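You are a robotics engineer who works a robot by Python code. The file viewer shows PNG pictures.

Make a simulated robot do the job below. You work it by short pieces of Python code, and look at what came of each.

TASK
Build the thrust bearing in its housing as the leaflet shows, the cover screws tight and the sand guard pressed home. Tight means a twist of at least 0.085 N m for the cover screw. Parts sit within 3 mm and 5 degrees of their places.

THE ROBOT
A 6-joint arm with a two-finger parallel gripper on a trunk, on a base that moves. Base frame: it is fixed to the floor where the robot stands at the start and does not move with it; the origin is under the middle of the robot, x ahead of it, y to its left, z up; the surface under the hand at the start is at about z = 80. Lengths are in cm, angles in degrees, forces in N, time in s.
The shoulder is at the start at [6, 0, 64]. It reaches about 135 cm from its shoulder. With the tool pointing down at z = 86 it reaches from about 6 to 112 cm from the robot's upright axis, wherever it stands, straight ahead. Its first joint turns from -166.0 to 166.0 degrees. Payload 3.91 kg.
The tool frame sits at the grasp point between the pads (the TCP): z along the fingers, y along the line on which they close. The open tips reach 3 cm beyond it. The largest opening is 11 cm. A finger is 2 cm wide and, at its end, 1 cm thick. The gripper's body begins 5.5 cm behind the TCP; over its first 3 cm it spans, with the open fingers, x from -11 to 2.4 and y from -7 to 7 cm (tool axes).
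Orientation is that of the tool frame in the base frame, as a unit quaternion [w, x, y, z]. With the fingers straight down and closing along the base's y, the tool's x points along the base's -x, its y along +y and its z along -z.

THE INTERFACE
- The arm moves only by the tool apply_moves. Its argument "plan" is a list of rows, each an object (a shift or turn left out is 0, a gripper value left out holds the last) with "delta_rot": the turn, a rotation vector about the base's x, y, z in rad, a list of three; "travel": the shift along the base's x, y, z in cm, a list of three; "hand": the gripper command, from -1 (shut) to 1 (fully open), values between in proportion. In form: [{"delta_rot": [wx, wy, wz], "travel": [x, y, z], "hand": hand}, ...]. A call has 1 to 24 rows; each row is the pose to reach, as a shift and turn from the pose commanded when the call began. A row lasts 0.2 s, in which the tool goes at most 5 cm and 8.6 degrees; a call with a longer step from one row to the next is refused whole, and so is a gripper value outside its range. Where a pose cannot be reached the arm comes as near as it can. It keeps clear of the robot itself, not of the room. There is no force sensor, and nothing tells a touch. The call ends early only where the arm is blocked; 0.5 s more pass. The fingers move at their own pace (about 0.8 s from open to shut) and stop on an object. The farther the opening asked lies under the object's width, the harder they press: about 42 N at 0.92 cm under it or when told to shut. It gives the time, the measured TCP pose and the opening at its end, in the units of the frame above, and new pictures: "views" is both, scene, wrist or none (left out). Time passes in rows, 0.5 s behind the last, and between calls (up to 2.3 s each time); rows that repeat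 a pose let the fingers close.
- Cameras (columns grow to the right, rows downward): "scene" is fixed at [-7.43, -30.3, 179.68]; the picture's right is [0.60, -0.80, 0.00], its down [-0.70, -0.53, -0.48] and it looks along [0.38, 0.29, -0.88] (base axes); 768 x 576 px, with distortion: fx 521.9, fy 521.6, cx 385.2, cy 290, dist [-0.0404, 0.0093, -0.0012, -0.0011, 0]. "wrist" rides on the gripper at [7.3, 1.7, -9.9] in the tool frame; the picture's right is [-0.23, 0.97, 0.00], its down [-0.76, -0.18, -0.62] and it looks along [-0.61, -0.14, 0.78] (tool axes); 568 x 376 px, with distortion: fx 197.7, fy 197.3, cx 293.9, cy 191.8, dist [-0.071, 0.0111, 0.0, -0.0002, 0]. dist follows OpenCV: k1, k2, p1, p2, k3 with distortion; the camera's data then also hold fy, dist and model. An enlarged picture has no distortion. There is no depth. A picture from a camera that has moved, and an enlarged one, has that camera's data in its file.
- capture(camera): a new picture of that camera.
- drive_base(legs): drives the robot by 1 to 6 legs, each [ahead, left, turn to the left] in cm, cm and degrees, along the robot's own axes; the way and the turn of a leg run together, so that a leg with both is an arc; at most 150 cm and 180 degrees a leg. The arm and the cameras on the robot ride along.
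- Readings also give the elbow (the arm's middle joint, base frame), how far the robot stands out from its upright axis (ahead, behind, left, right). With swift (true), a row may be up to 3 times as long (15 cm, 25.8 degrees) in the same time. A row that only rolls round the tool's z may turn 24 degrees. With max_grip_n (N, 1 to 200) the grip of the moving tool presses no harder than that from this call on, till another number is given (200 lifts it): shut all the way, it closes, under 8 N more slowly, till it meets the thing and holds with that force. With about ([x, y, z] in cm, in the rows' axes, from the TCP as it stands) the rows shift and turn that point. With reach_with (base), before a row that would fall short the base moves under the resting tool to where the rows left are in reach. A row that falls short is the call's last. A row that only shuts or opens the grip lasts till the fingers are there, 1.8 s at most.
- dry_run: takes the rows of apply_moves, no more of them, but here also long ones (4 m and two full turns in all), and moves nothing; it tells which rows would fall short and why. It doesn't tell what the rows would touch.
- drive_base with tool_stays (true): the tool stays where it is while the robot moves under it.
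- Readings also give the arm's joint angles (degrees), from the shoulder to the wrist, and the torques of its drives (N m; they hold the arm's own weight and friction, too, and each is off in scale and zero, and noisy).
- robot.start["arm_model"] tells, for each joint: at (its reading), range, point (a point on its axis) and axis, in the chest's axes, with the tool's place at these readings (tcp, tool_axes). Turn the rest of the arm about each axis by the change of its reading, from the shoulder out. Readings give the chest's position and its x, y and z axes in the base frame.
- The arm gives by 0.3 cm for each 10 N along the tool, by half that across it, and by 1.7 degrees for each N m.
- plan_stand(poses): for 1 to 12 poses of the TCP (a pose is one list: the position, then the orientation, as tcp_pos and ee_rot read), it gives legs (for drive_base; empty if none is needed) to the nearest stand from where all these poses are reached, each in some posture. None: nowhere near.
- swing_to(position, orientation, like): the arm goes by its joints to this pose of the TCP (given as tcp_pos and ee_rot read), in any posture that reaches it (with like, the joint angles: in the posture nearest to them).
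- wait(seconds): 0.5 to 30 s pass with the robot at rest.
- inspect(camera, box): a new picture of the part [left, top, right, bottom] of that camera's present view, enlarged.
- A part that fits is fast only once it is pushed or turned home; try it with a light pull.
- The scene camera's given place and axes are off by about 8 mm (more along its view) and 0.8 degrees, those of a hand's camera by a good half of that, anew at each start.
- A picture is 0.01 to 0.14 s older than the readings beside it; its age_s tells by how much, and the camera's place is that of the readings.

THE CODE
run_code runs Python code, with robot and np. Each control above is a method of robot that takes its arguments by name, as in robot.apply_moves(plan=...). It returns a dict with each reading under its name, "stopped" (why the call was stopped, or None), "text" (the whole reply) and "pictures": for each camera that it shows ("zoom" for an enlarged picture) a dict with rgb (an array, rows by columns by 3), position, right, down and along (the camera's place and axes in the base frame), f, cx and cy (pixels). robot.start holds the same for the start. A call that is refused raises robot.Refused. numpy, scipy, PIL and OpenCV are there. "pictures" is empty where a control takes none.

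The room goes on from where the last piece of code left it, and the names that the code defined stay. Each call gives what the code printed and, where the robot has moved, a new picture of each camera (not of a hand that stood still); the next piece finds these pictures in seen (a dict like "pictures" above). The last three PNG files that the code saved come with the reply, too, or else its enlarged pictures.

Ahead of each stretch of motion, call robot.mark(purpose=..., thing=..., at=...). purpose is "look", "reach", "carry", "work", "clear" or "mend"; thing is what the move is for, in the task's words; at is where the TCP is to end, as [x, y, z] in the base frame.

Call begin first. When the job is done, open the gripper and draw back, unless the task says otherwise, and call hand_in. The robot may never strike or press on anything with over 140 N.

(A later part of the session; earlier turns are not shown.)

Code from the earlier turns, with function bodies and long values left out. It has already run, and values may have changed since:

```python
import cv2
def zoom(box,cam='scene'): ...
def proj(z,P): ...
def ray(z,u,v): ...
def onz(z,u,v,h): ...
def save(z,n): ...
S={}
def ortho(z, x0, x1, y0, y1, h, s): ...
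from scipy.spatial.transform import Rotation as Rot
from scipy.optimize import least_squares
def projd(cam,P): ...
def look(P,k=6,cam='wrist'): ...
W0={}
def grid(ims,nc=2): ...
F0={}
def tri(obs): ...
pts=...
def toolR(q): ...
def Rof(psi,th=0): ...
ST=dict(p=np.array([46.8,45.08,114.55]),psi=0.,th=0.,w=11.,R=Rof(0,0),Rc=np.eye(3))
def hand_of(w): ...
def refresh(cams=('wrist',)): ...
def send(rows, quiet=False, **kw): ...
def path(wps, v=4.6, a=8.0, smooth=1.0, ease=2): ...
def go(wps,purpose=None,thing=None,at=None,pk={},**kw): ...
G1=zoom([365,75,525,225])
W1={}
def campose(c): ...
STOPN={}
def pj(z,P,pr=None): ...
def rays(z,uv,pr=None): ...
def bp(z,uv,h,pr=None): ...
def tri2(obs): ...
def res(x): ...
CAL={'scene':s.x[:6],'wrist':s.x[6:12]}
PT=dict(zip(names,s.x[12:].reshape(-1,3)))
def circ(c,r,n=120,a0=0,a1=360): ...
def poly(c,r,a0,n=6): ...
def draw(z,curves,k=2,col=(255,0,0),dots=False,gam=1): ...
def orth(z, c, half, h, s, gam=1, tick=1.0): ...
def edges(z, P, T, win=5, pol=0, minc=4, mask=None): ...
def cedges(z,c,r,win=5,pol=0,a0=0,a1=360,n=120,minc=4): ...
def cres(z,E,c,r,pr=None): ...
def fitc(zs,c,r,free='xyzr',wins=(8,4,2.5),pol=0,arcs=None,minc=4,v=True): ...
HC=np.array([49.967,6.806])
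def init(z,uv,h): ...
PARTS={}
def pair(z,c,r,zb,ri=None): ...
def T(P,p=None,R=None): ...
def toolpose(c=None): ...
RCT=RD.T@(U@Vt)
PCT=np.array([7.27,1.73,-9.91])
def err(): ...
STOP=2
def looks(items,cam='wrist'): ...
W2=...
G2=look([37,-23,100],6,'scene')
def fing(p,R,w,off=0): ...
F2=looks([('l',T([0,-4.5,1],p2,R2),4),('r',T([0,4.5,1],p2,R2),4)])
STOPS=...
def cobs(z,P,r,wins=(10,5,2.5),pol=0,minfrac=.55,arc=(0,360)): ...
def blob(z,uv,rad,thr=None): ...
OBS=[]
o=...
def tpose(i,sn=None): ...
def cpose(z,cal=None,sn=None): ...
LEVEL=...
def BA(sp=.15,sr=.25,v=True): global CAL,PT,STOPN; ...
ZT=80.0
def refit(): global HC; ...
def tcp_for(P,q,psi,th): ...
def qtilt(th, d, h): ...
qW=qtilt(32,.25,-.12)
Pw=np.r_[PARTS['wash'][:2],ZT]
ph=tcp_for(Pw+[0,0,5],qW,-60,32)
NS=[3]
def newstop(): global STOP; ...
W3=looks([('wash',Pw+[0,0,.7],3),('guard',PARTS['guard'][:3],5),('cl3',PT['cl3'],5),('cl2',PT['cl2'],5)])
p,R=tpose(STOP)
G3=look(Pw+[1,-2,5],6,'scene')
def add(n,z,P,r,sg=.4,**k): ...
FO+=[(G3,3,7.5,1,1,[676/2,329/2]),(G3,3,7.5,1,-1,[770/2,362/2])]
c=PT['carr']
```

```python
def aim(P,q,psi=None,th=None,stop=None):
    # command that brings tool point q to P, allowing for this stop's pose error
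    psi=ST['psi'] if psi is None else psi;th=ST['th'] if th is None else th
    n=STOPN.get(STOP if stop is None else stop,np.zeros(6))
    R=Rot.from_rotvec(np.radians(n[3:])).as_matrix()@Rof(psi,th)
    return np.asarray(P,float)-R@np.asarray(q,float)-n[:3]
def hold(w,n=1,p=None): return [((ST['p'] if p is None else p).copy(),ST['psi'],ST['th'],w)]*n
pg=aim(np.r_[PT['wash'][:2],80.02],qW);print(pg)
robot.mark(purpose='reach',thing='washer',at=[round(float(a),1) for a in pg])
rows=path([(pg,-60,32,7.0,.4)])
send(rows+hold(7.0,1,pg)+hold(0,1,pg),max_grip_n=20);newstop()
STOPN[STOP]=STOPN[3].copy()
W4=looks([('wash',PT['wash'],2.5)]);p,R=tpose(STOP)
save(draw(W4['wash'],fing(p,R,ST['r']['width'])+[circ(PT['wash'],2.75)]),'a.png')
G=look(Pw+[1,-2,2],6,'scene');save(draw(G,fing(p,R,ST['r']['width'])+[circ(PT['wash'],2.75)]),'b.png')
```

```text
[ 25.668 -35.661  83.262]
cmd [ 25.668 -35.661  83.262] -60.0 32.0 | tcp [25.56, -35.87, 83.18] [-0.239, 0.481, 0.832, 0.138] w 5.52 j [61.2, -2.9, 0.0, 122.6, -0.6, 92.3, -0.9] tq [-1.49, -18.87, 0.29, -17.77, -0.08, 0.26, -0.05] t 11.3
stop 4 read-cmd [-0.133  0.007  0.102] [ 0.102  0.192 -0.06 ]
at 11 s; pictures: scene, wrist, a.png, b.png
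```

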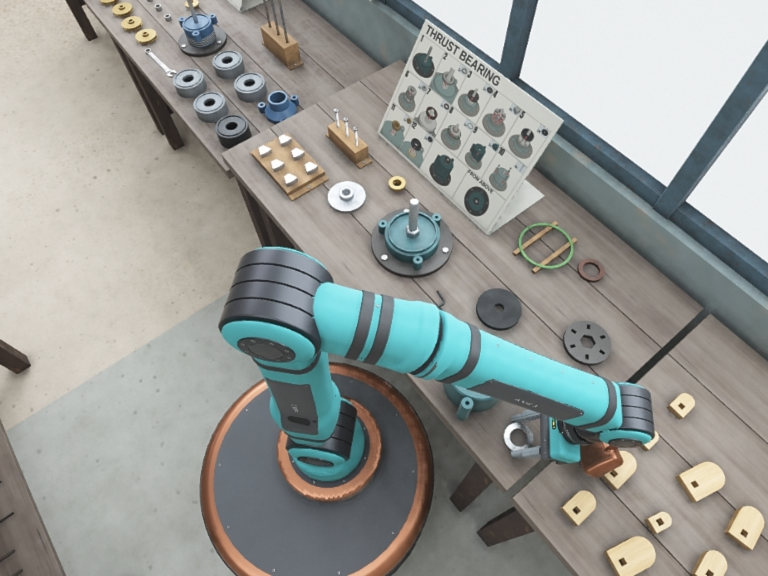

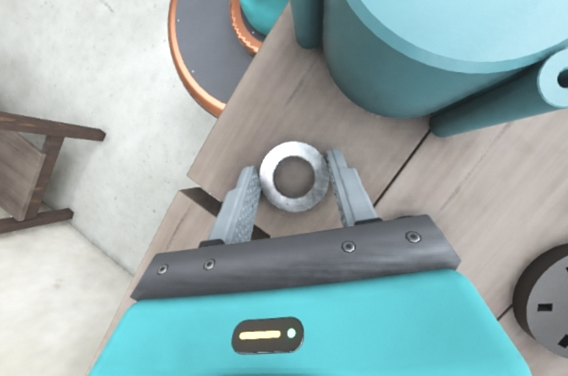

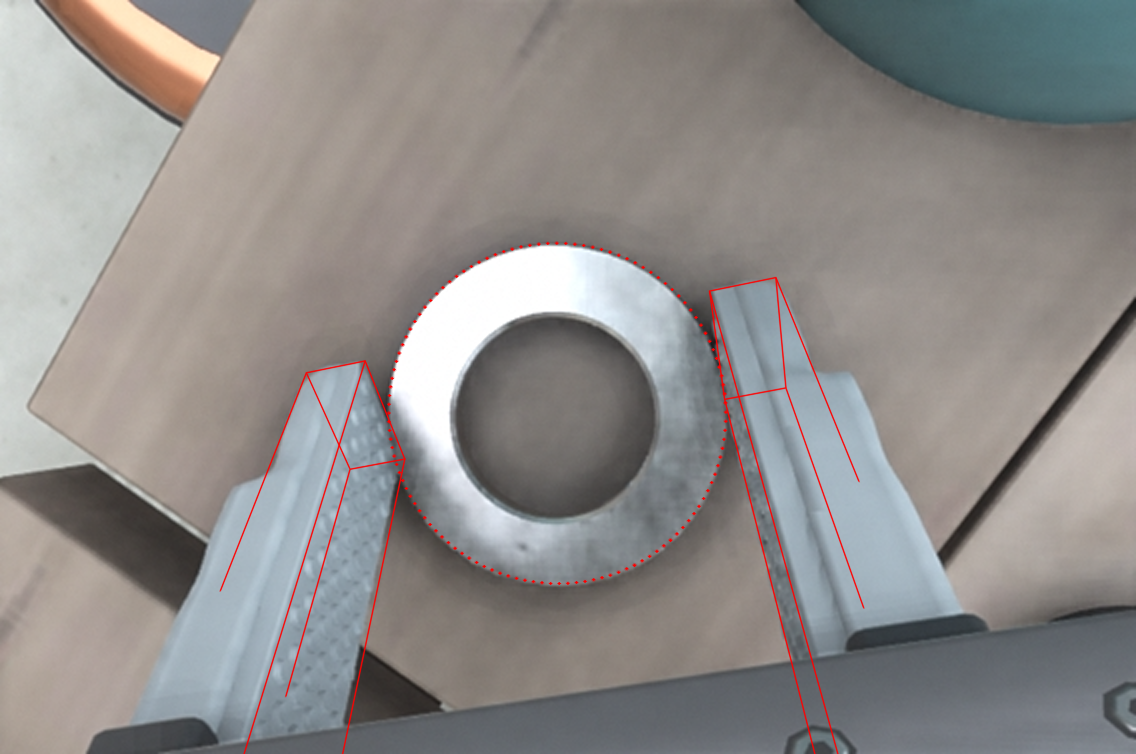

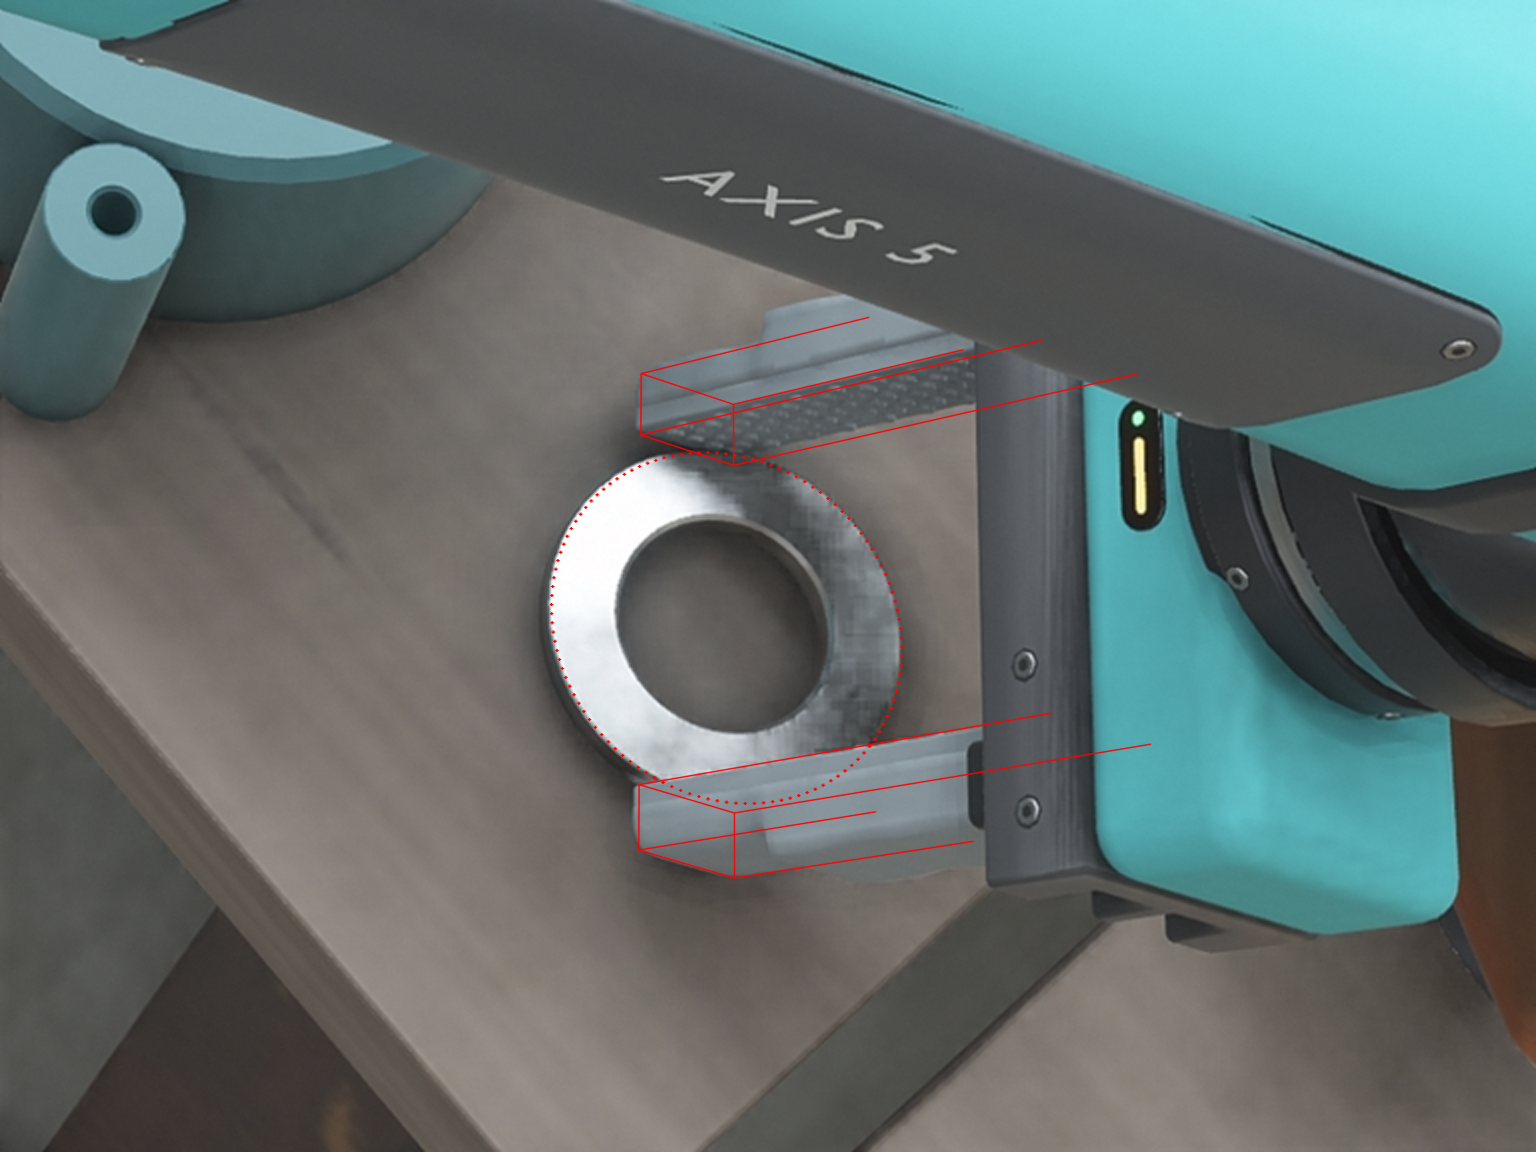

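```python
def intool(P,stop=None):
    p,R=tpose(STOP if stop is None else stop);return (np.asarray(P,float)-p)@R
a=fitc([W4['wash']],PT['wash'],2.75,'xyzr'.replace('r',''));qWt=intool(a[:3]);print(qWt)
go([(ST['p']+[0,0,2.5],-60,32,0,.6)],'carry','washer',at=[50,6,87]);newstop();STOPN[STOP]=STOPN[3].copy()
p,R=tpose(STOP);c=p+R@qWt
z=looks([('wash',c,4)])['wash'];a=fitc([z],c,2.75,'xyz');print(intool(a[:3]))
G=look(Pw+[1,-2,2],6,'scene');b=fitc([G],c,2.75,'xyr')
save(grid([draw(z,[circ(a[:3],2.75)],1),draw(G,[circ(c,2.75)],1)]),'a.png')
```

```text
[ 25.249 -34.843  80.76    2.75 ] n [116] med 0.26
[-0.491 -0.011  2.587]
cmd [ 25.668 -35.661  85.762] -60.0 32.0 | tcp [25.52, -35.72, 85.67] [-0.238, 0.482, 0.832, 0.138] w 5.51 j [61.1, -4.0, 0.0, 120.7, -0.6, 95.1, -0.9] tq [-0.72, -19.29, -0.08, -19.41, -0.02, 0.66, -0.02] t 12.4
stop 5 read-cmd [-0.113 -0.15   0.106] [-0.038  0.174 -0.219]
[ 25.238 -34.853  83.233   2.75 ] n [106] med 0.37
[-0.509 -0.025  2.608]
[ 25.298 -34.768  83.26    2.746] n [97] med 0.2
at 12 s; pictures: scene, wrist, a.png
```

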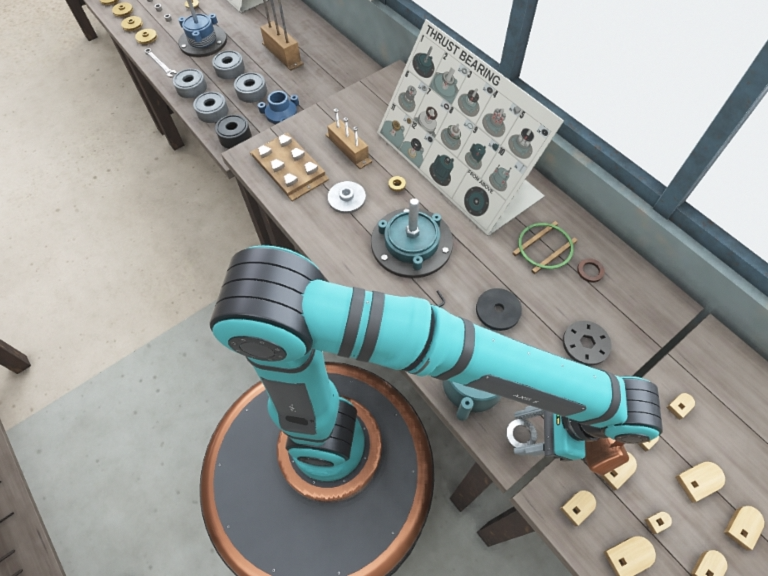

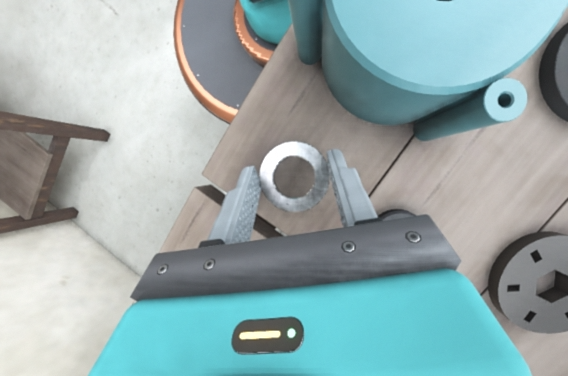

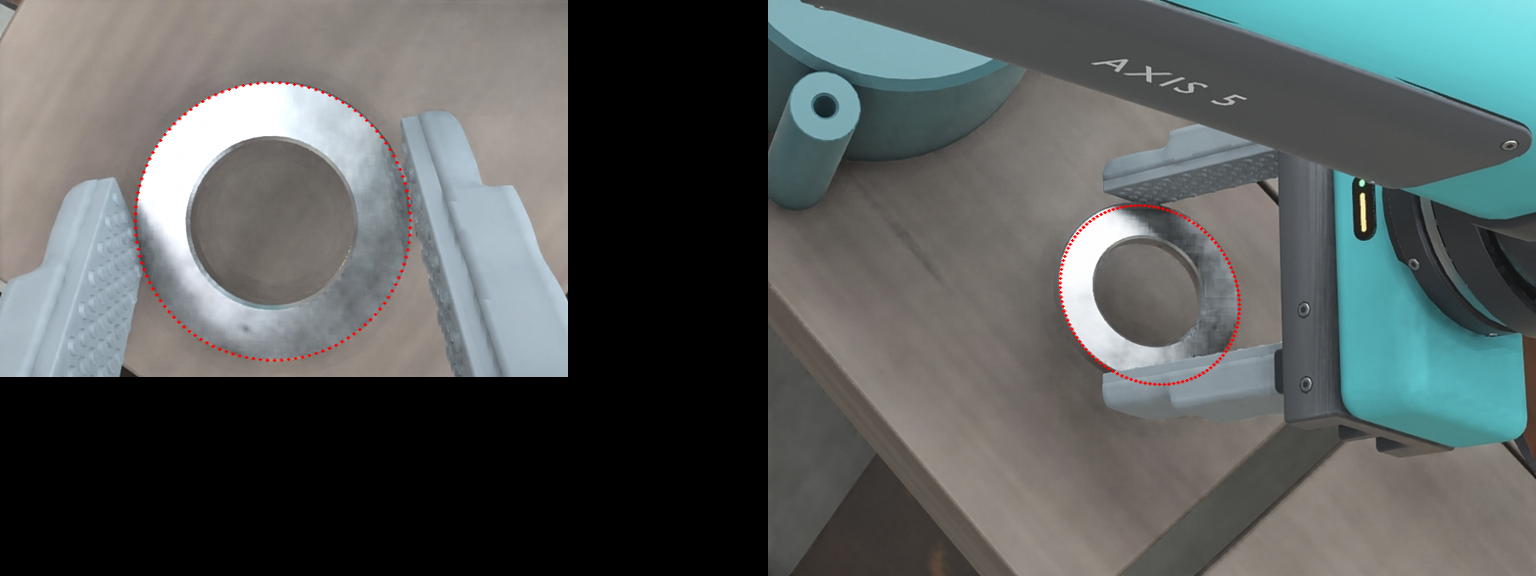

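```python
HC=(PT['lugL']+PT['lugF']+PT['lugN'])[:2]/3;print(HC)
ph=tcp_for([*HC,96.9],qWt,-60,32)
go([(ST['p']+[0,0,8],-60,32,0),([36,-18,99],-60,32,0),(ph+[-1,-2,1],-60,32,0),(ph,-60,32,0,.6)],'carry','washer',at=tcp_for([*HC,84.6],qWt,-60,32));newstop()
LM={'lugL':1.02,'lugF':1.02,'lugN':1.02}
def shots():
    return looks([(n,PT[n],6) for n in ['lugL','lugF','lugN','boltN','boltR','boltF','shaft']])
V=shots();p,R=tpose(STOP)
V['w']=looks([('w',[*HC,96],4)])['w']
save(grid([draw(V[n],[PT[n]] if n!='w' else [circ(p+R@qWt,2.75),circ(PT['shaft'],.8,40),poly([*HC,85.7],1.61,-15)],1) for n in V],3),'a.png')
```

```text
[49.405  7.2  ]
cmd [49.892  6.379 99.354] -60.0 32.0 | tcp [49.55, 6.41, 99.28] [-0.238, 0.482, 0.832, 0.138] w 5.51 j [3.5, -9.9, 0.0, 111.6, 26.4, 96.5, 55.3] tq [-0.95, -14.55, 0.21, -20.8, 0.56, 0.29, -0.06] t 15.8
stop 6 read-cmd [-0.414  0.189  0.112] [ 0.014  0.179 -0.079]
at 16 s; pictures: scene, wrist, a.png
```

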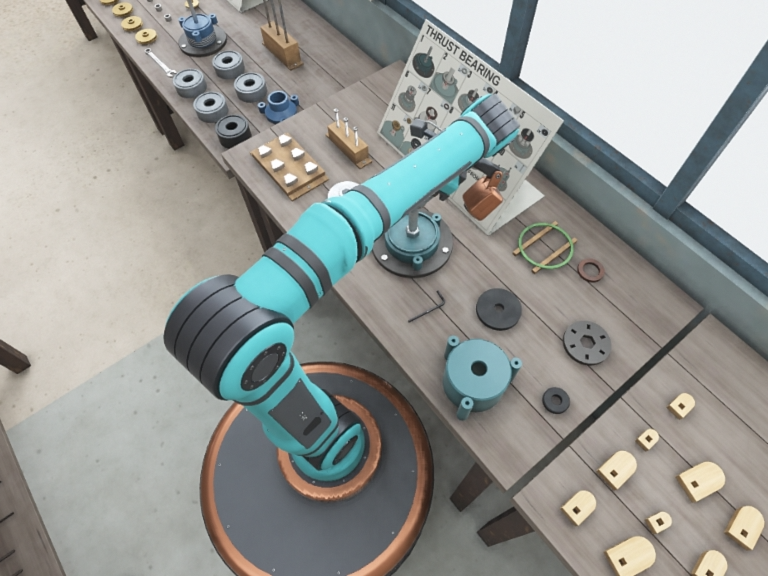

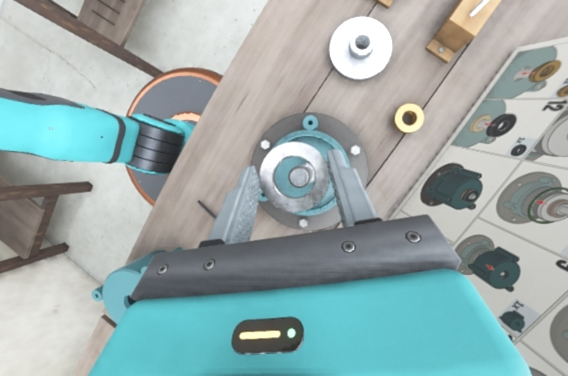

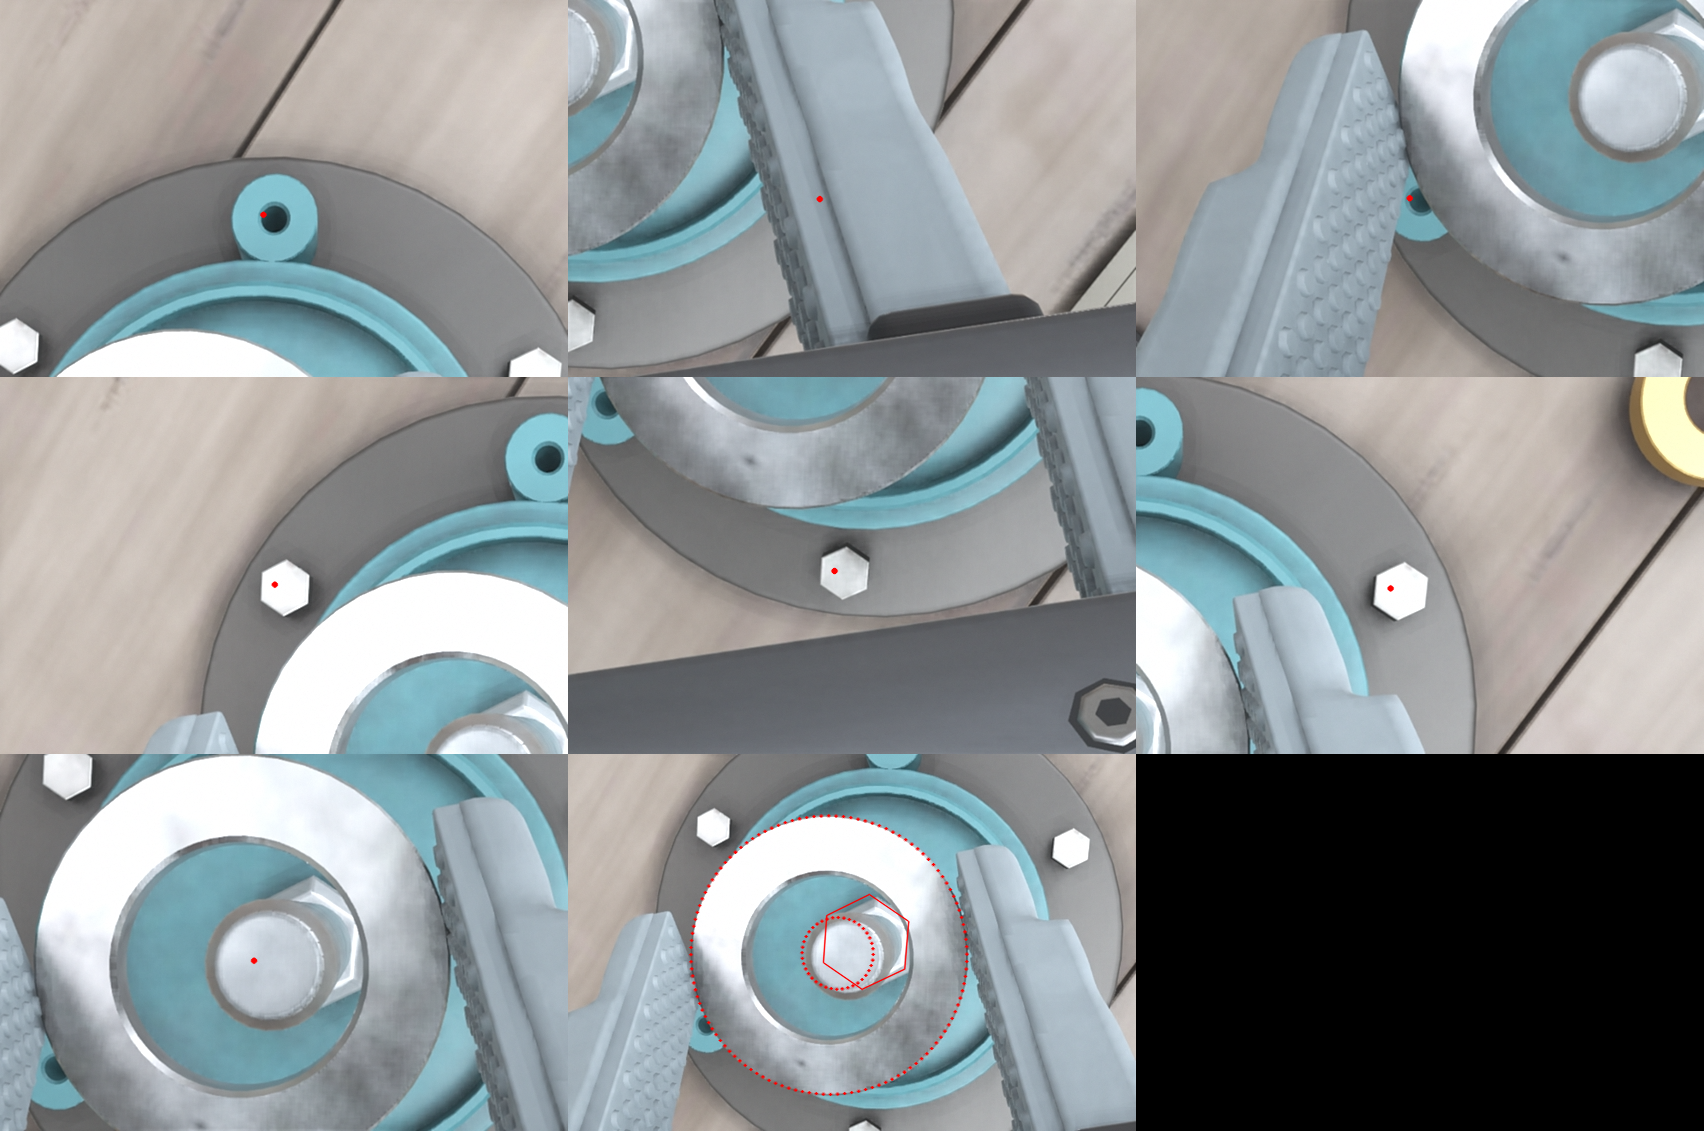

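```python
V.update(looks([('bush',PT['bush'],6),('run',PT['run'],5),('rivS',PT['rivS'],6)]))
add('lugL',V['lugL'],PT['lugL'],1.02,wins=(14,6,2.5))
for n in ['boltN','boltR','boltF']:
    uv=pj(V[n],PT[n])+[10,3];b=blob(V[n],uv,36,thr=185);print(n,b-pj(V[n],PT[n]));OBS.append((n,V[n],b,.6))
add('bush',V['bush'],PT['bush'],2.08,wins=(14,6,2.5))
z=V['shaft'];c=bp(z,[268,208],PT['shaft'][2]);a=fitc([z],c,.8,'xyr',wins=(4,2));OBS.append(('shaft',z,pj(z,a[:3]),.7))
BA()
for n in ['shaft','lugL','lugF','lugN','cl1','k5','wash','carr','run']: print(n,PT[n])
HC=(PT['lugL']+PT['lugF']+PT['lugN'])[:2]/3;print(HC)
p,R=tpose(STOP);a=fitc([V['w']],p+R@qWt,2.75,'xyz');print(intool(a[:3]))
save(grid([draw(V['shaft'],[circ(PT['shaft'],.8,60),circ(PT['shaft']-[0,0,.4],1.0,60),poly([*HC,85.7],1.61,-15)],1),draw(V['run'],[circ(PT['run'],1.68),circ([*PT['run'][:2],80.9],4.58)],1),draw(V['rivS'],[PT['rivS']],1)]),'a.png')
```

```text
lugL wrist r 1.018 d [11.29   3.521]
boltN [10.367  3.178]
boltR [9.335 3.779]
boltF [10.703  2.749]
bush wrist r 2.061 d [9.899 2.809]
[49.657  7.214 94.875  0.813] n [97] med 0.24
{'scene': array([-0.558,  0.231,  0.472,  0.543, -0.626,  0.269]), 'wrist': array([ 0.651,  0.229, -0.271,  0.43 ,  0.064, -0.209])} 24.557343787123962
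  fing wrist 0 -1 1 [ 0.091 -2.132]
  fing wrist 0 -1 -1 [1.726 2.964]
  fing wrist 0 1 1 [-1.326 -0.191]
  fing wrist 0 1 -1 [-1.745 -3.927]
  fing wrist 2 -1 1 [-0.477 -1.552]
  fing wrist 2 -1 -1 [0.854 1.311]
  fing wrist 2 1 1 [-2.789  0.961]
  fing wrist 2 1 -1 [-0.313  0.123]
  fing scene 2 1 -1 [ 0.219 -0.581]
  fing scene 2 -1 1 [-0.049 -5.273]
  fing scene 1 1 1 [-0.063 -0.287]
  fing scene 3 1 1 [ 0.61  -1.406]
  fing scene 3 1 -1 [ 1.553 -1.468]
0 true-cmd [ 0.074 -0.115 -0.028  0.099  0.033  0.098] read-cmd [ 0.  0. -0.] [0. 0. 0.]
1 true-cmd [ 0.059  0.178  0.062 -0.145 -0.058  0.086] read-cmd [-0.006  0.195  0.045] [-0.011  0.073 -0.069]
2 true-cmd [-0.065 -0.035  0.018  0.302 -0.073 -0.071] read-cmd [-0.358 -0.151  0.085] [ 0.253 -0.023 -0.144]
3 true-cmd [ 0.095 -0.013 -0.053 -0.115  0.146 -0.045] read-cmd [-0.186 -0.036  0.03 ] [ 0.013  0.067 -0.126]
6 true-cmd [-0.182 -0.004  0.019  0.014  0.112 -0.005] read-cmd [-0.414  0.189  0.112] [ 0.014  0.179 -0.079]
shaft [49.464  7.211 94.855]
lugL [47.6   14.094 83.899]
lugF [56.345  5.376 83.9  ]
lugN [44.423  2.154 83.899]
cl1 [ 31.455 -15.16   87.767]
k5 [36.983 -5.846 80.475]
wash [ 25.257 -34.822  80.72 ]
carr [ 50.594 -36.291  80.97 ]
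run [50.743 27.486 82.281]
[49.456  7.208]
[49.24   7.182 96.938  2.75 ] n [119] med 0.38
[-0.501  0.     2.56 ]
at 16 s; pictures: a.png
```

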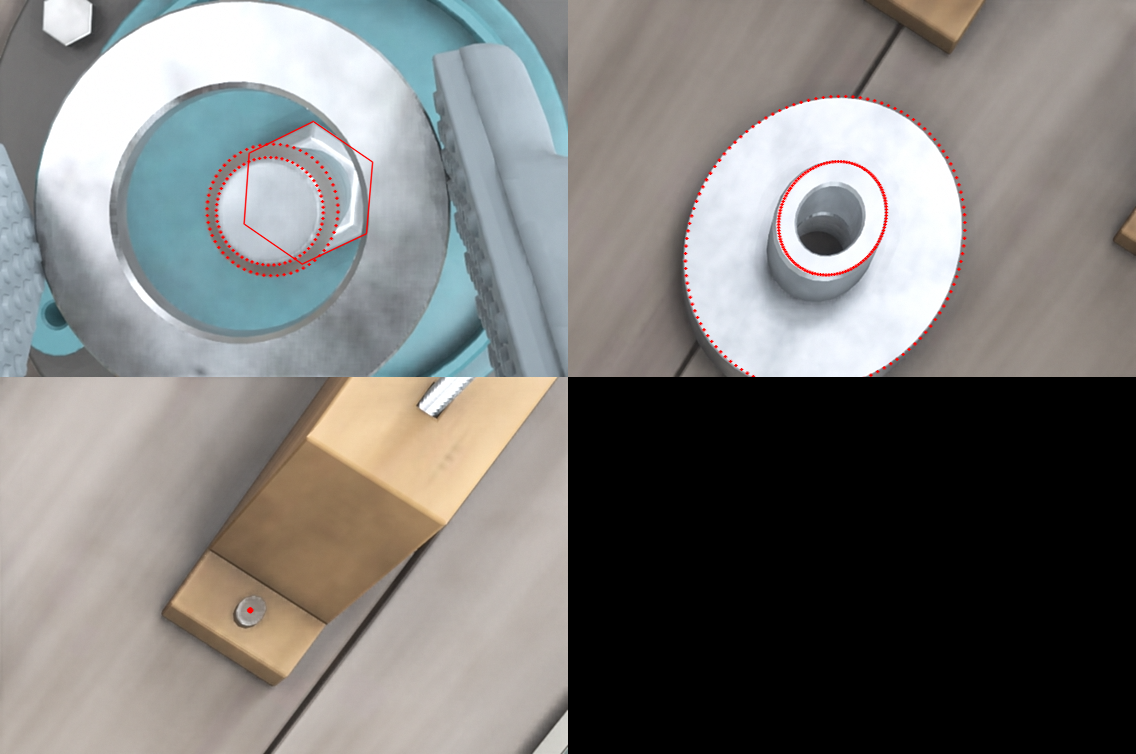

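```python
def locate(obs,sp=.15,sr=.2,prior=None,v=True):
    pr=np.zeros(6) if prior is None else prior
    def f(x):
        sn={STOP:x};r=[]
        for P,z,uv,sg in obs: r+=list((pj(z,P,cpose(z,None,sn))-uv)/sg)
        return np.r_[r,(x-pr)[:3]/sp,(x-pr)[3:]/sr]
    s=least_squares(f,STOPN.get(STOP,pr),loss='soft_l1',f_scale=1.5);STOPN[STOP]=s.x
    if v: print('located',s.x,'res px',np.round([np.linalg.norm(pj(z,P)-uv) for P,z,uv,sg in obs],1))
def vis(P,m=12):
    p,R=cpose(dict(cam='wrist',stop=STOP))
    if ((np.asarray(P)-p)@R)[2]<2: return False
    u,v=projd('wrist',P);return m<u<568-m and m<v<376-m
def marks(names,keep=True):
    obs=[];V={}
    for n in names:
        if not vis(PT[n]): continue
        z=looks([(n,PT[n],6)])[n];V[n]=z;uv0=pj(z,PT[n]);sc=z['f']/np.linalg.norm(PT[n]-cpose(z)[0])
        if n.startswith('bolt'):
            u,v=uv0
            if not(45<u<523 and 45<v<332) or z['rgb'][int(v)-2:int(v)+3,int(u)-2:int(u)+3].min(-1).mean()<185: continue
            c0=z['rgb'][int(v)-2:int(v)+3,int(u)-2:int(u)+3].min(-1).mean()
            b=blob(z,uv0,int(1.3*sc),thr=max(170,c0-55));o=cobs(z,bp(z,b,PT[n][2]),.68,wins=(6,),minfrac=.2)
            if np.linalg.norm(b-uv0)<.4*sc: obs.append((PT[n],z,b,.8));OBS.append((n,z,b,.8))
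        else:
            o=cobs(z,PT[n],LM[n],wins=(.25*sc,.1*sc,2.5))
            if o: obs.append((PT[n],z,o[0],.4));OBS.append((n,z,o[0],.4))
    print('marks',[n for n in V if any(o[1] is V[n] for o in obs)])
    return obs,V
LM.update(bush=2.08)
qWt=np.array([-0.5,-0.01,2.58])
p1=aim([*HC,96.3],qWt);p2=aim([*HC,87.3],qWt)
go([(p1,-60,32,0,.3),(p2,-60,32,0,.5)],'carry','washer',at=p2-[0,0,2.7],pk=dict(smooth=.4));newstop();STOPN[STOP]=STOPN[6].copy()
obs,V=marks(['lugL','lugF','lugN','boltN','boltR','boltF','bush']);locate(obs,prior=STOPN[6])
p,R=tpose(STOP);z=looks([('w',p+R@qWt,2.6)])['w'];a=fitc([z],p+R@qWt,2.75,'xy');print(a[:2]-HC)
save(draw(z,[circ(a[:3],2.75),circ(PT['shaft'],.8,60),poly([*HC,85.7],1.61,-15),circ([*HC,84.5],5.25)]),'a.png')
save(grid([draw(V[n],[PT[n]],1) for n in V],3),'b.png')
```

```text
cmd [50.123  6.4   89.733] -60.0 32.0 | tcp [49.92, 6.36, 89.67] [-0.239, 0.482, 0.832, 0.137] w 5.51 j [3.7, -7.6, 0.0, 119.9, 26.2, 87.1, 50.5] tq [-0.24, -16.46, 0.21, -19.92, 0.41, 0.5, -0.11] t 18.2
stop 7 read-cmd [-0.379  0.002 -0.048] [ 0.076  0.189 -0.126]
marks ['lugL', 'boltN', 'boltF', 'bush']
located [-0.144 -0.131 -0.054 -0.03   0.11  -0.048] res px [0.1 0.2 0.7 0.1]
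[49.492  7.074 87.227  2.75 ] n [91] med 0.25
[ 0.036 -0.135]
at 18 s; pictures: scene, wrist, a.png, b.png
```

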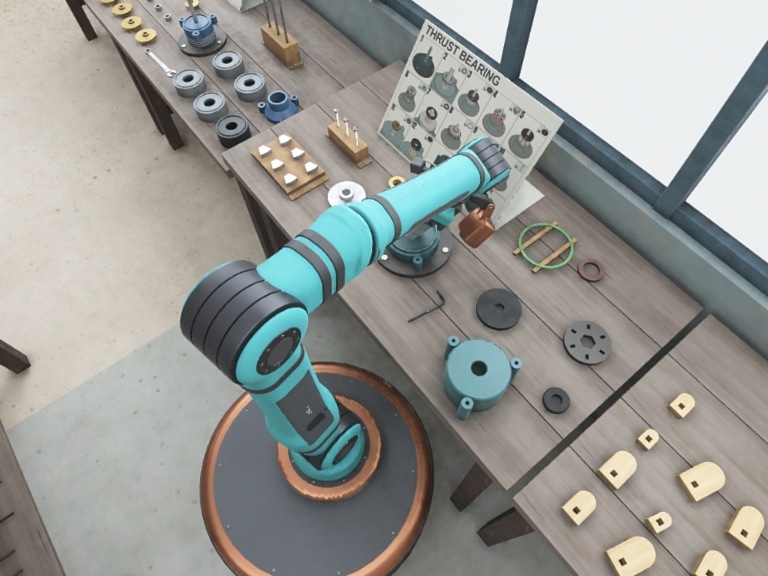

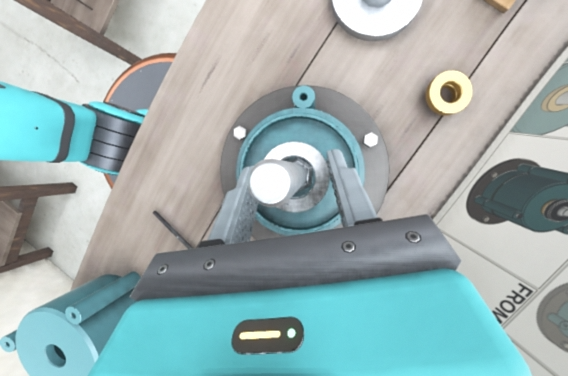

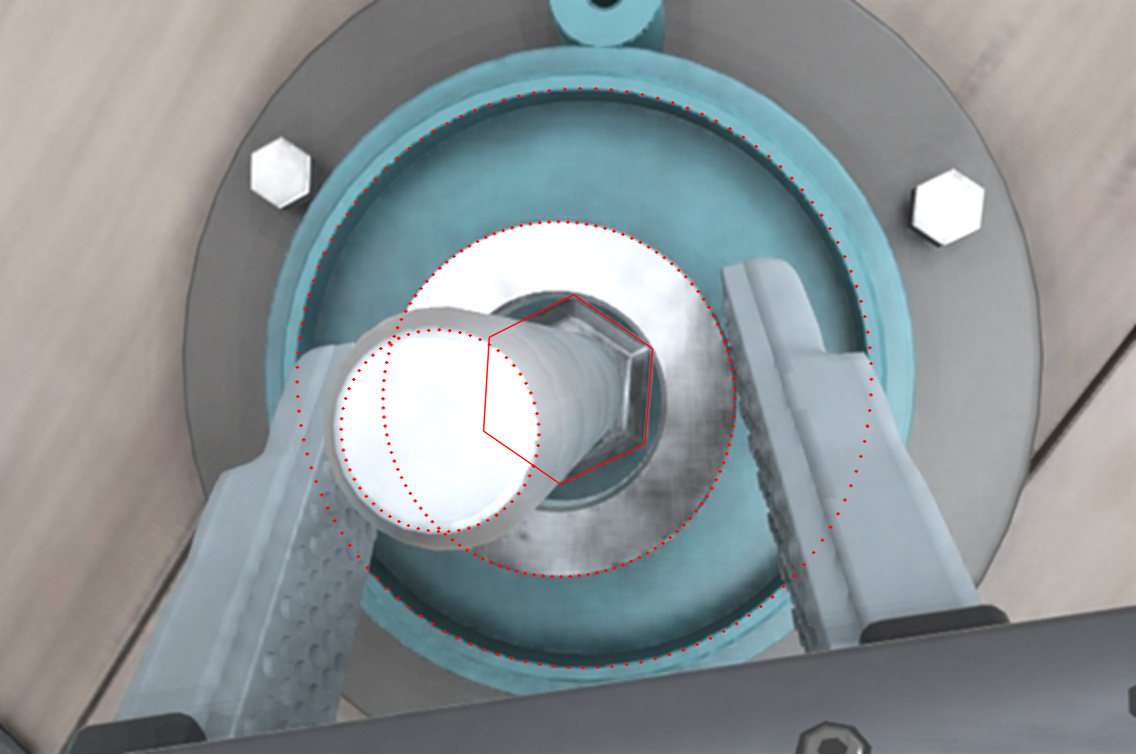

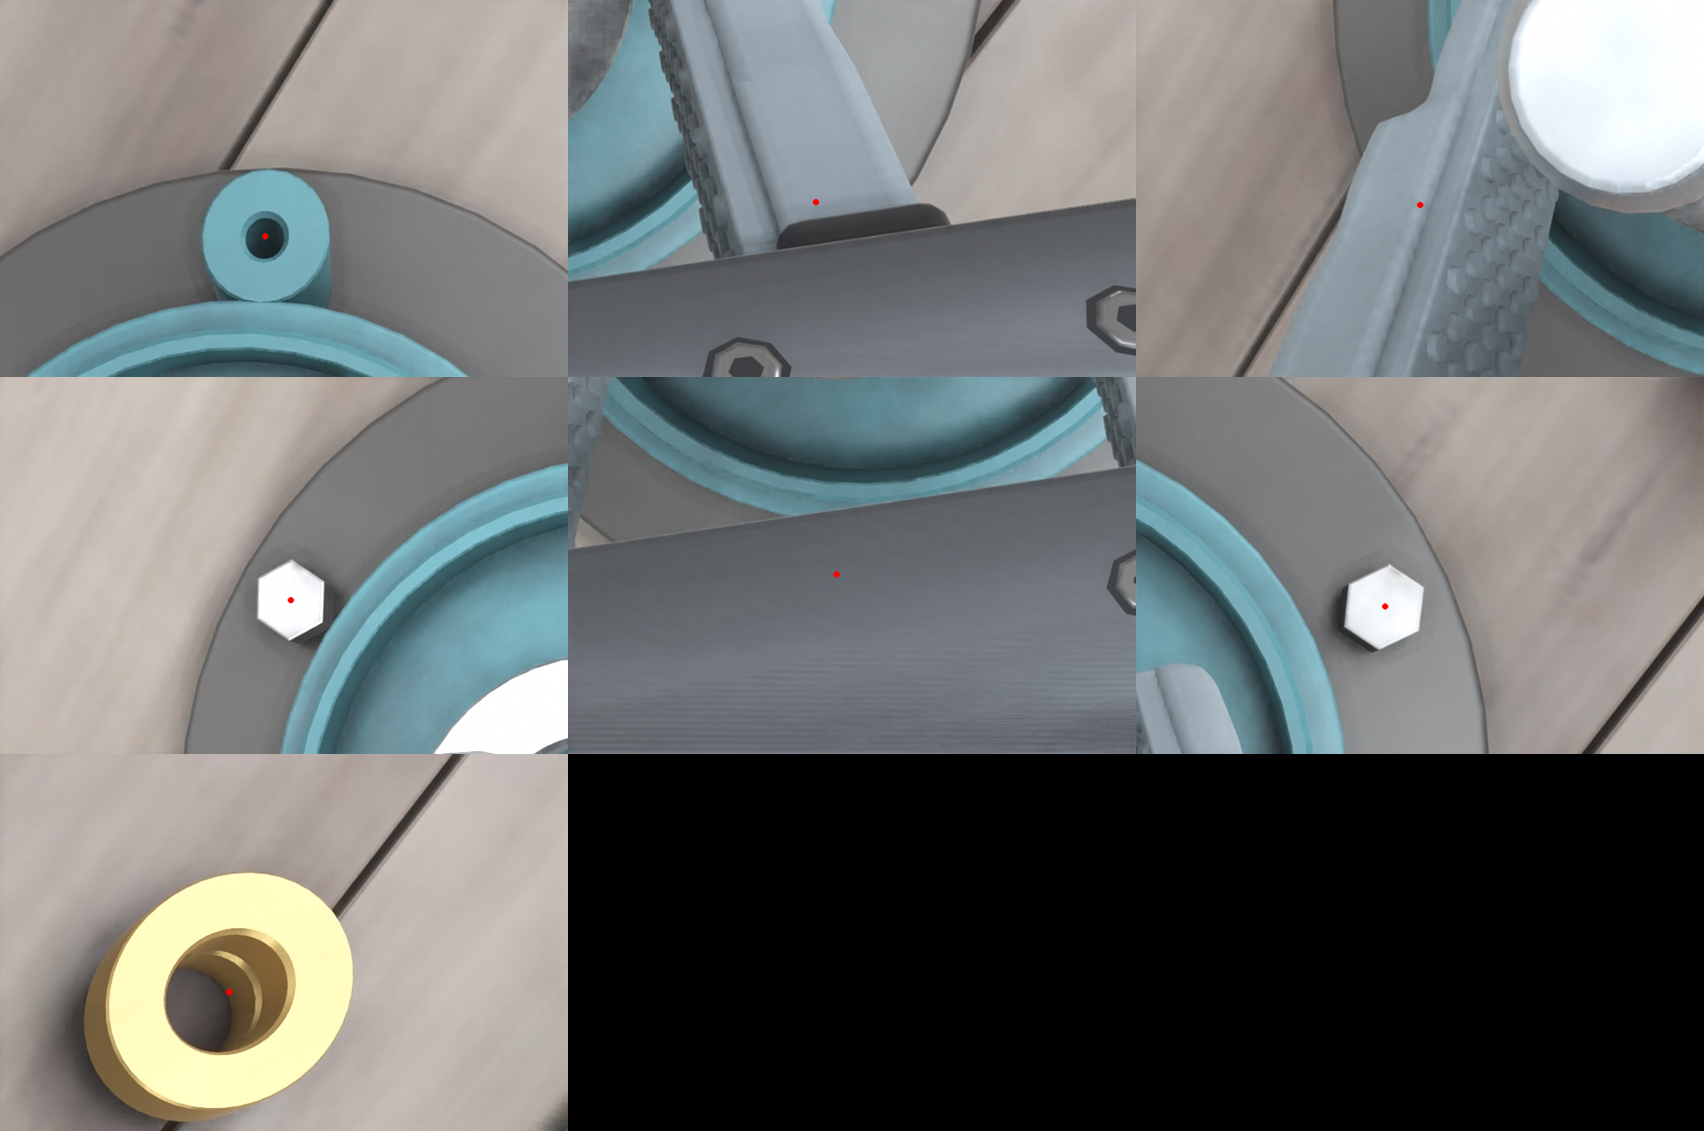

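```python
fitc([z,W1['house'],S['house']],[*HC,83.9],5.25,'z',wins=(2.5,2),arcs=[(30,170),(-100,30),(-30,100)])
p1=aim([*HC,86.9],qWt);p2=aim([*HC,84.68],qWt)
go([(p1,-60,32,0,.15),(p2,-60,32,0,.2)],'carry','washer',pk=dict(smooth=.3,ease=1));newstop();STOPN[STOP]=STOPN[7].copy()
obs,V=marks(['lugL','boltN','boltF','bush']);locate(obs,prior=STOPN[7])
p,R=tpose(STOP);z=looks([('w',p+R@qWt,2.6)])['w'];a=fitc([z],p+R@qWt,2.75,'xyz');print(a[:2]-HC,p+R@qWt)
save(draw(z,[circ([*HC,84.6],2.75),circ(PT['shaft'],.8,60),poly([*HC,85.7],1.61,-15),circ([*HC,84.5],5.25)]),'a.png')
```

```text
[49.456  7.208 83.748  5.25 ] n [60, 87, 100] med 0.36
cmd [50.084  6.529 87.186] -60.0 32.0 | tcp [49.88, 6.4, 87.28] [-0.24, 0.481, 0.832, 0.136] w 5.51 j [3.5, -6.7, 0.0, 121.6, 26.3, 84.8, 49.5] tq [0.43, -16.32, -0.1, -18.92, 0.17, -0.25, -0.04] t 19.6
stop 8 read-cmd [-0.179 -0.057  0.25 ] [ 0.075  0.279 -0.112]
marks ['lugL', 'boltN', 'boltF', 'bush']
located [-0.092 -0.105  0.153 -0.06   0.234 -0.023] res px [0.1 0.4 0.8 0.1]
[49.483  7.233 84.83   2.75 ] n [91] med 0.16
[0.027 0.025] [49.503  7.233 84.887]
at 20 s; pictures: scene, wrist, a.png
```

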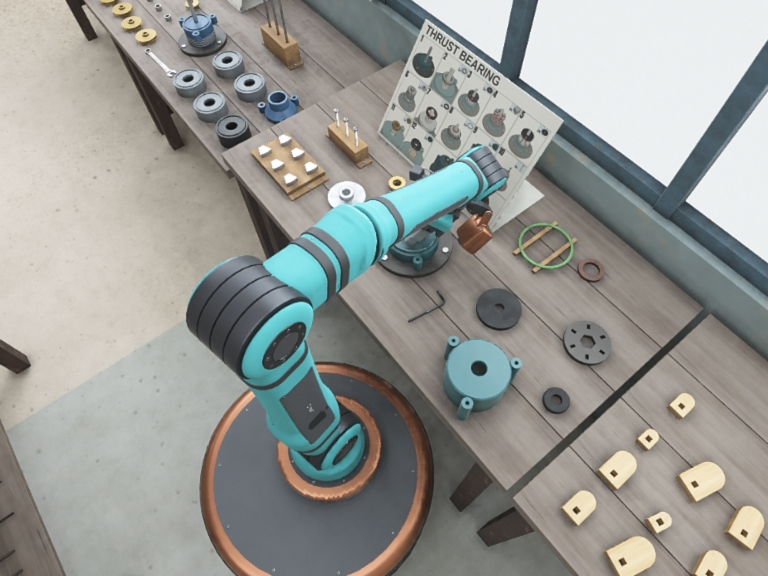

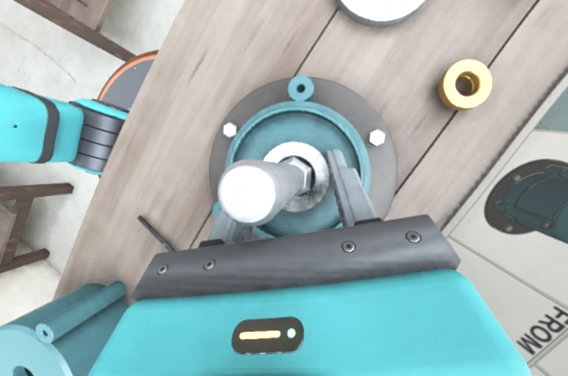

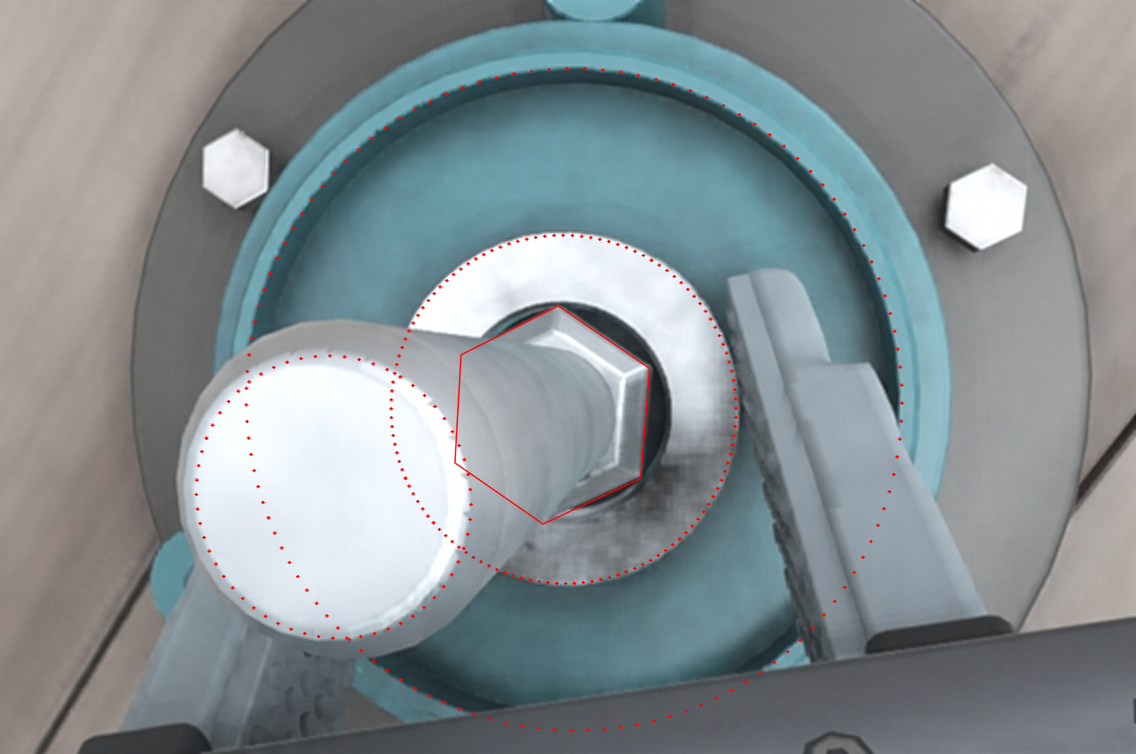

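```python
def ledges(z,A,B,out,win=4,n=12,pol=0,minc=4,trim=.15):
    t=np.linspace(trim,1-trim,n)[:,None];P=np.asarray(A)*(1-t)+np.asarray(B)*t
    return edges(z,P,np.tile(out,(n,1)),win,pol,minc)
def lres(z,E,A,B,pr=None):
    a,b=pj(z,np.array([A,B]),pr);t=(b-a)/np.linalg.norm(b-a);return (E-a)[:,0]*t[1]-(E-a)[:,1]*t[0]
def fitpoly(zs,model,x,free,wins=(6,3,2),pol=0,v=True,minc=4,n=12):
    # model(x) -> list of horizontal segments (A,B), counter-clockwise round the solid's outline
    x=np.array(x,float)
    for w in wins:
        segs=model(x);E=[]
        for z in zs:
            for k,(A,B) in enumerate(segs):
                d=(B-A)/np.linalg.norm(B-A);e=ledges(z,A,B,np.array([d[1],-d[0],0]),w,n,pol,minc)
                if len(e): E.append((z,k,e,cpose(z)))
        def f(y):
            xx=x.copy();xx[free]=y;sg=model(xx)
            return np.concatenate([lres(z,e,*sg[k],pr) for z,k,e,pr in E])
        s=least_squares(f,x[free],loss='cauchy',f_scale=max(.4,w/5));x[free]=s.x
    if v: print(x,'n',len(s.fun),'med',round(float(np.median(abs(s.fun))),2))
    return x
def loc2(c,ang,P):
    a=np.radians(ang);P=np.asarray(P,float)
    return np.stack([c[0]+P[...,0]*np.cos(a)-P[...,1]*np.sin(a),c[1]+P[...,0]*np.sin(a)+P[...,1]*np.cos(a),c[2]+(P[...,2] if P.shape[-1]>2 else 0*P[...,0])],-1)
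def segs_of(L): return [(C[i],C[i+1]) for C in L for i in range(len(C)-1)]
def carr_c(x,hexa=True):
    # x,y,z,angle,r0,r1,halfw,hexR
    L=[loc2(x[:3],x[3]+60*k,[[x[4],-x[6]],[x[5],-x[6]],[x[5],x[6]],[x[4],x[6]],[x[4],-x[6]]]) for k in range(6)]
    return L+([poly(x[:3],x[7],x[3]+30)] if hexa else [])
carr_m=lambda x:segs_of(carr_c(x))
xc=fitpoly([S['carr']],carr_m,[*PT['carr'],26,2.85,3.95,.33,1.68],[0,1,3,4,5,6,7])
xc2=fitpoly([W3['carr']],carr_m,xc,[0,1,3,4,5,6,7])
hx=fitpoly([W1['house6'],W0['house'],S['house']],lambda x:segs_of([poly(x[:3],x[4],x[3])]),[*HC,85.7,-14.9,1.61],[3,4],wins=(2.5,2))
print('lug angles',[np.degrees(np.arctan2(*(PT[n][:2]-HC)[::-1])) for n in ['lugL','lugF','lugN']],[np.linalg.norm(PT[n][:2]-HC) for n in ['lugL','lugF','lugN']])
robot.mark(purpose='clear',thing='washer',at=[52,2,92])
send(hold(7.0,1),quiet=True)
qC=qtilt(32,.3,-.15);psiC=-60+(xc[3]-15.1)
ph=tcp_for([*PT['carr'][:2],79.8+4.5],qC,psiC,32);print(psiC,ph)
go([(ST['p']+[.4,-.7,3],-60,32,7.2,.6),(ST['p']+[2.5,-8,6],-59,32,8.5),(ph+[0,4,3],psiC,32,11),(ph,psiC,32,11,.7)],'reach','carrier disc',at=ph-[0,0,4.5]);newstop()
G=look([*HC,86],6,'scene');a=fitc([G],[*HC,84.7],2.75,'z',wins=(3,2));a=fitc([G],a[:3],2.75,'xyr',wins=(3,2))
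save(draw(G,[circ(a[:3],2.75),circ([*HC,83.9],2.75)])[200:800,400:1100],'a.png')
Wc=looks([('c',PT['carr'],2.4)])['c'];save(draw(Wc,carr_c(xc)+fing(*tpose(STOP),11)),'b.png')
```

```text
[ 50.596 -36.291  80.97   23.814   2.897   3.978   0.342   1.651] n 360 med 0.08
[ 50.6   -36.296  80.97   23.861   2.902   3.985   0.343   1.653] n 359 med 0.17
[ 49.456   7.208  85.7   -15.232   1.601] n 124 med 0.73
lug angles [np.float64(105.08275511661402), np.float64(-14.892761820606491), np.float64(-134.87971725755864)] [np.float64(7.13159262852687), np.float64(7.127957509718892), np.float64(7.132414055243678)]
-51.28577179626076 [ 51.246 -37.104  87.524]
cmd [ 51.246 -37.104  87.524] -51.29 32.0 | tcp [51.25, -37.15, 87.58] [-0.248, 0.416, 0.866, 0.123] w 10.8 j [41.4, 11.5, 0.0, 100.5, 5.6, 99.4, 9.2] tq [-1.0, -35.05, -0.05, -18.73, 0.07, 0.5, 0.01] t 24.2
stop 9 read-cmd [-0.151  0.036  0.115] [ 0.393 -0.189 -0.223]
[49.456  7.208 84.755  2.75 ] n [62] med 0.48
[49.471  7.19  84.755  2.748] n [61] med 0.16
at 24 s; pictures: scene, wrist, a.png, b.png
```

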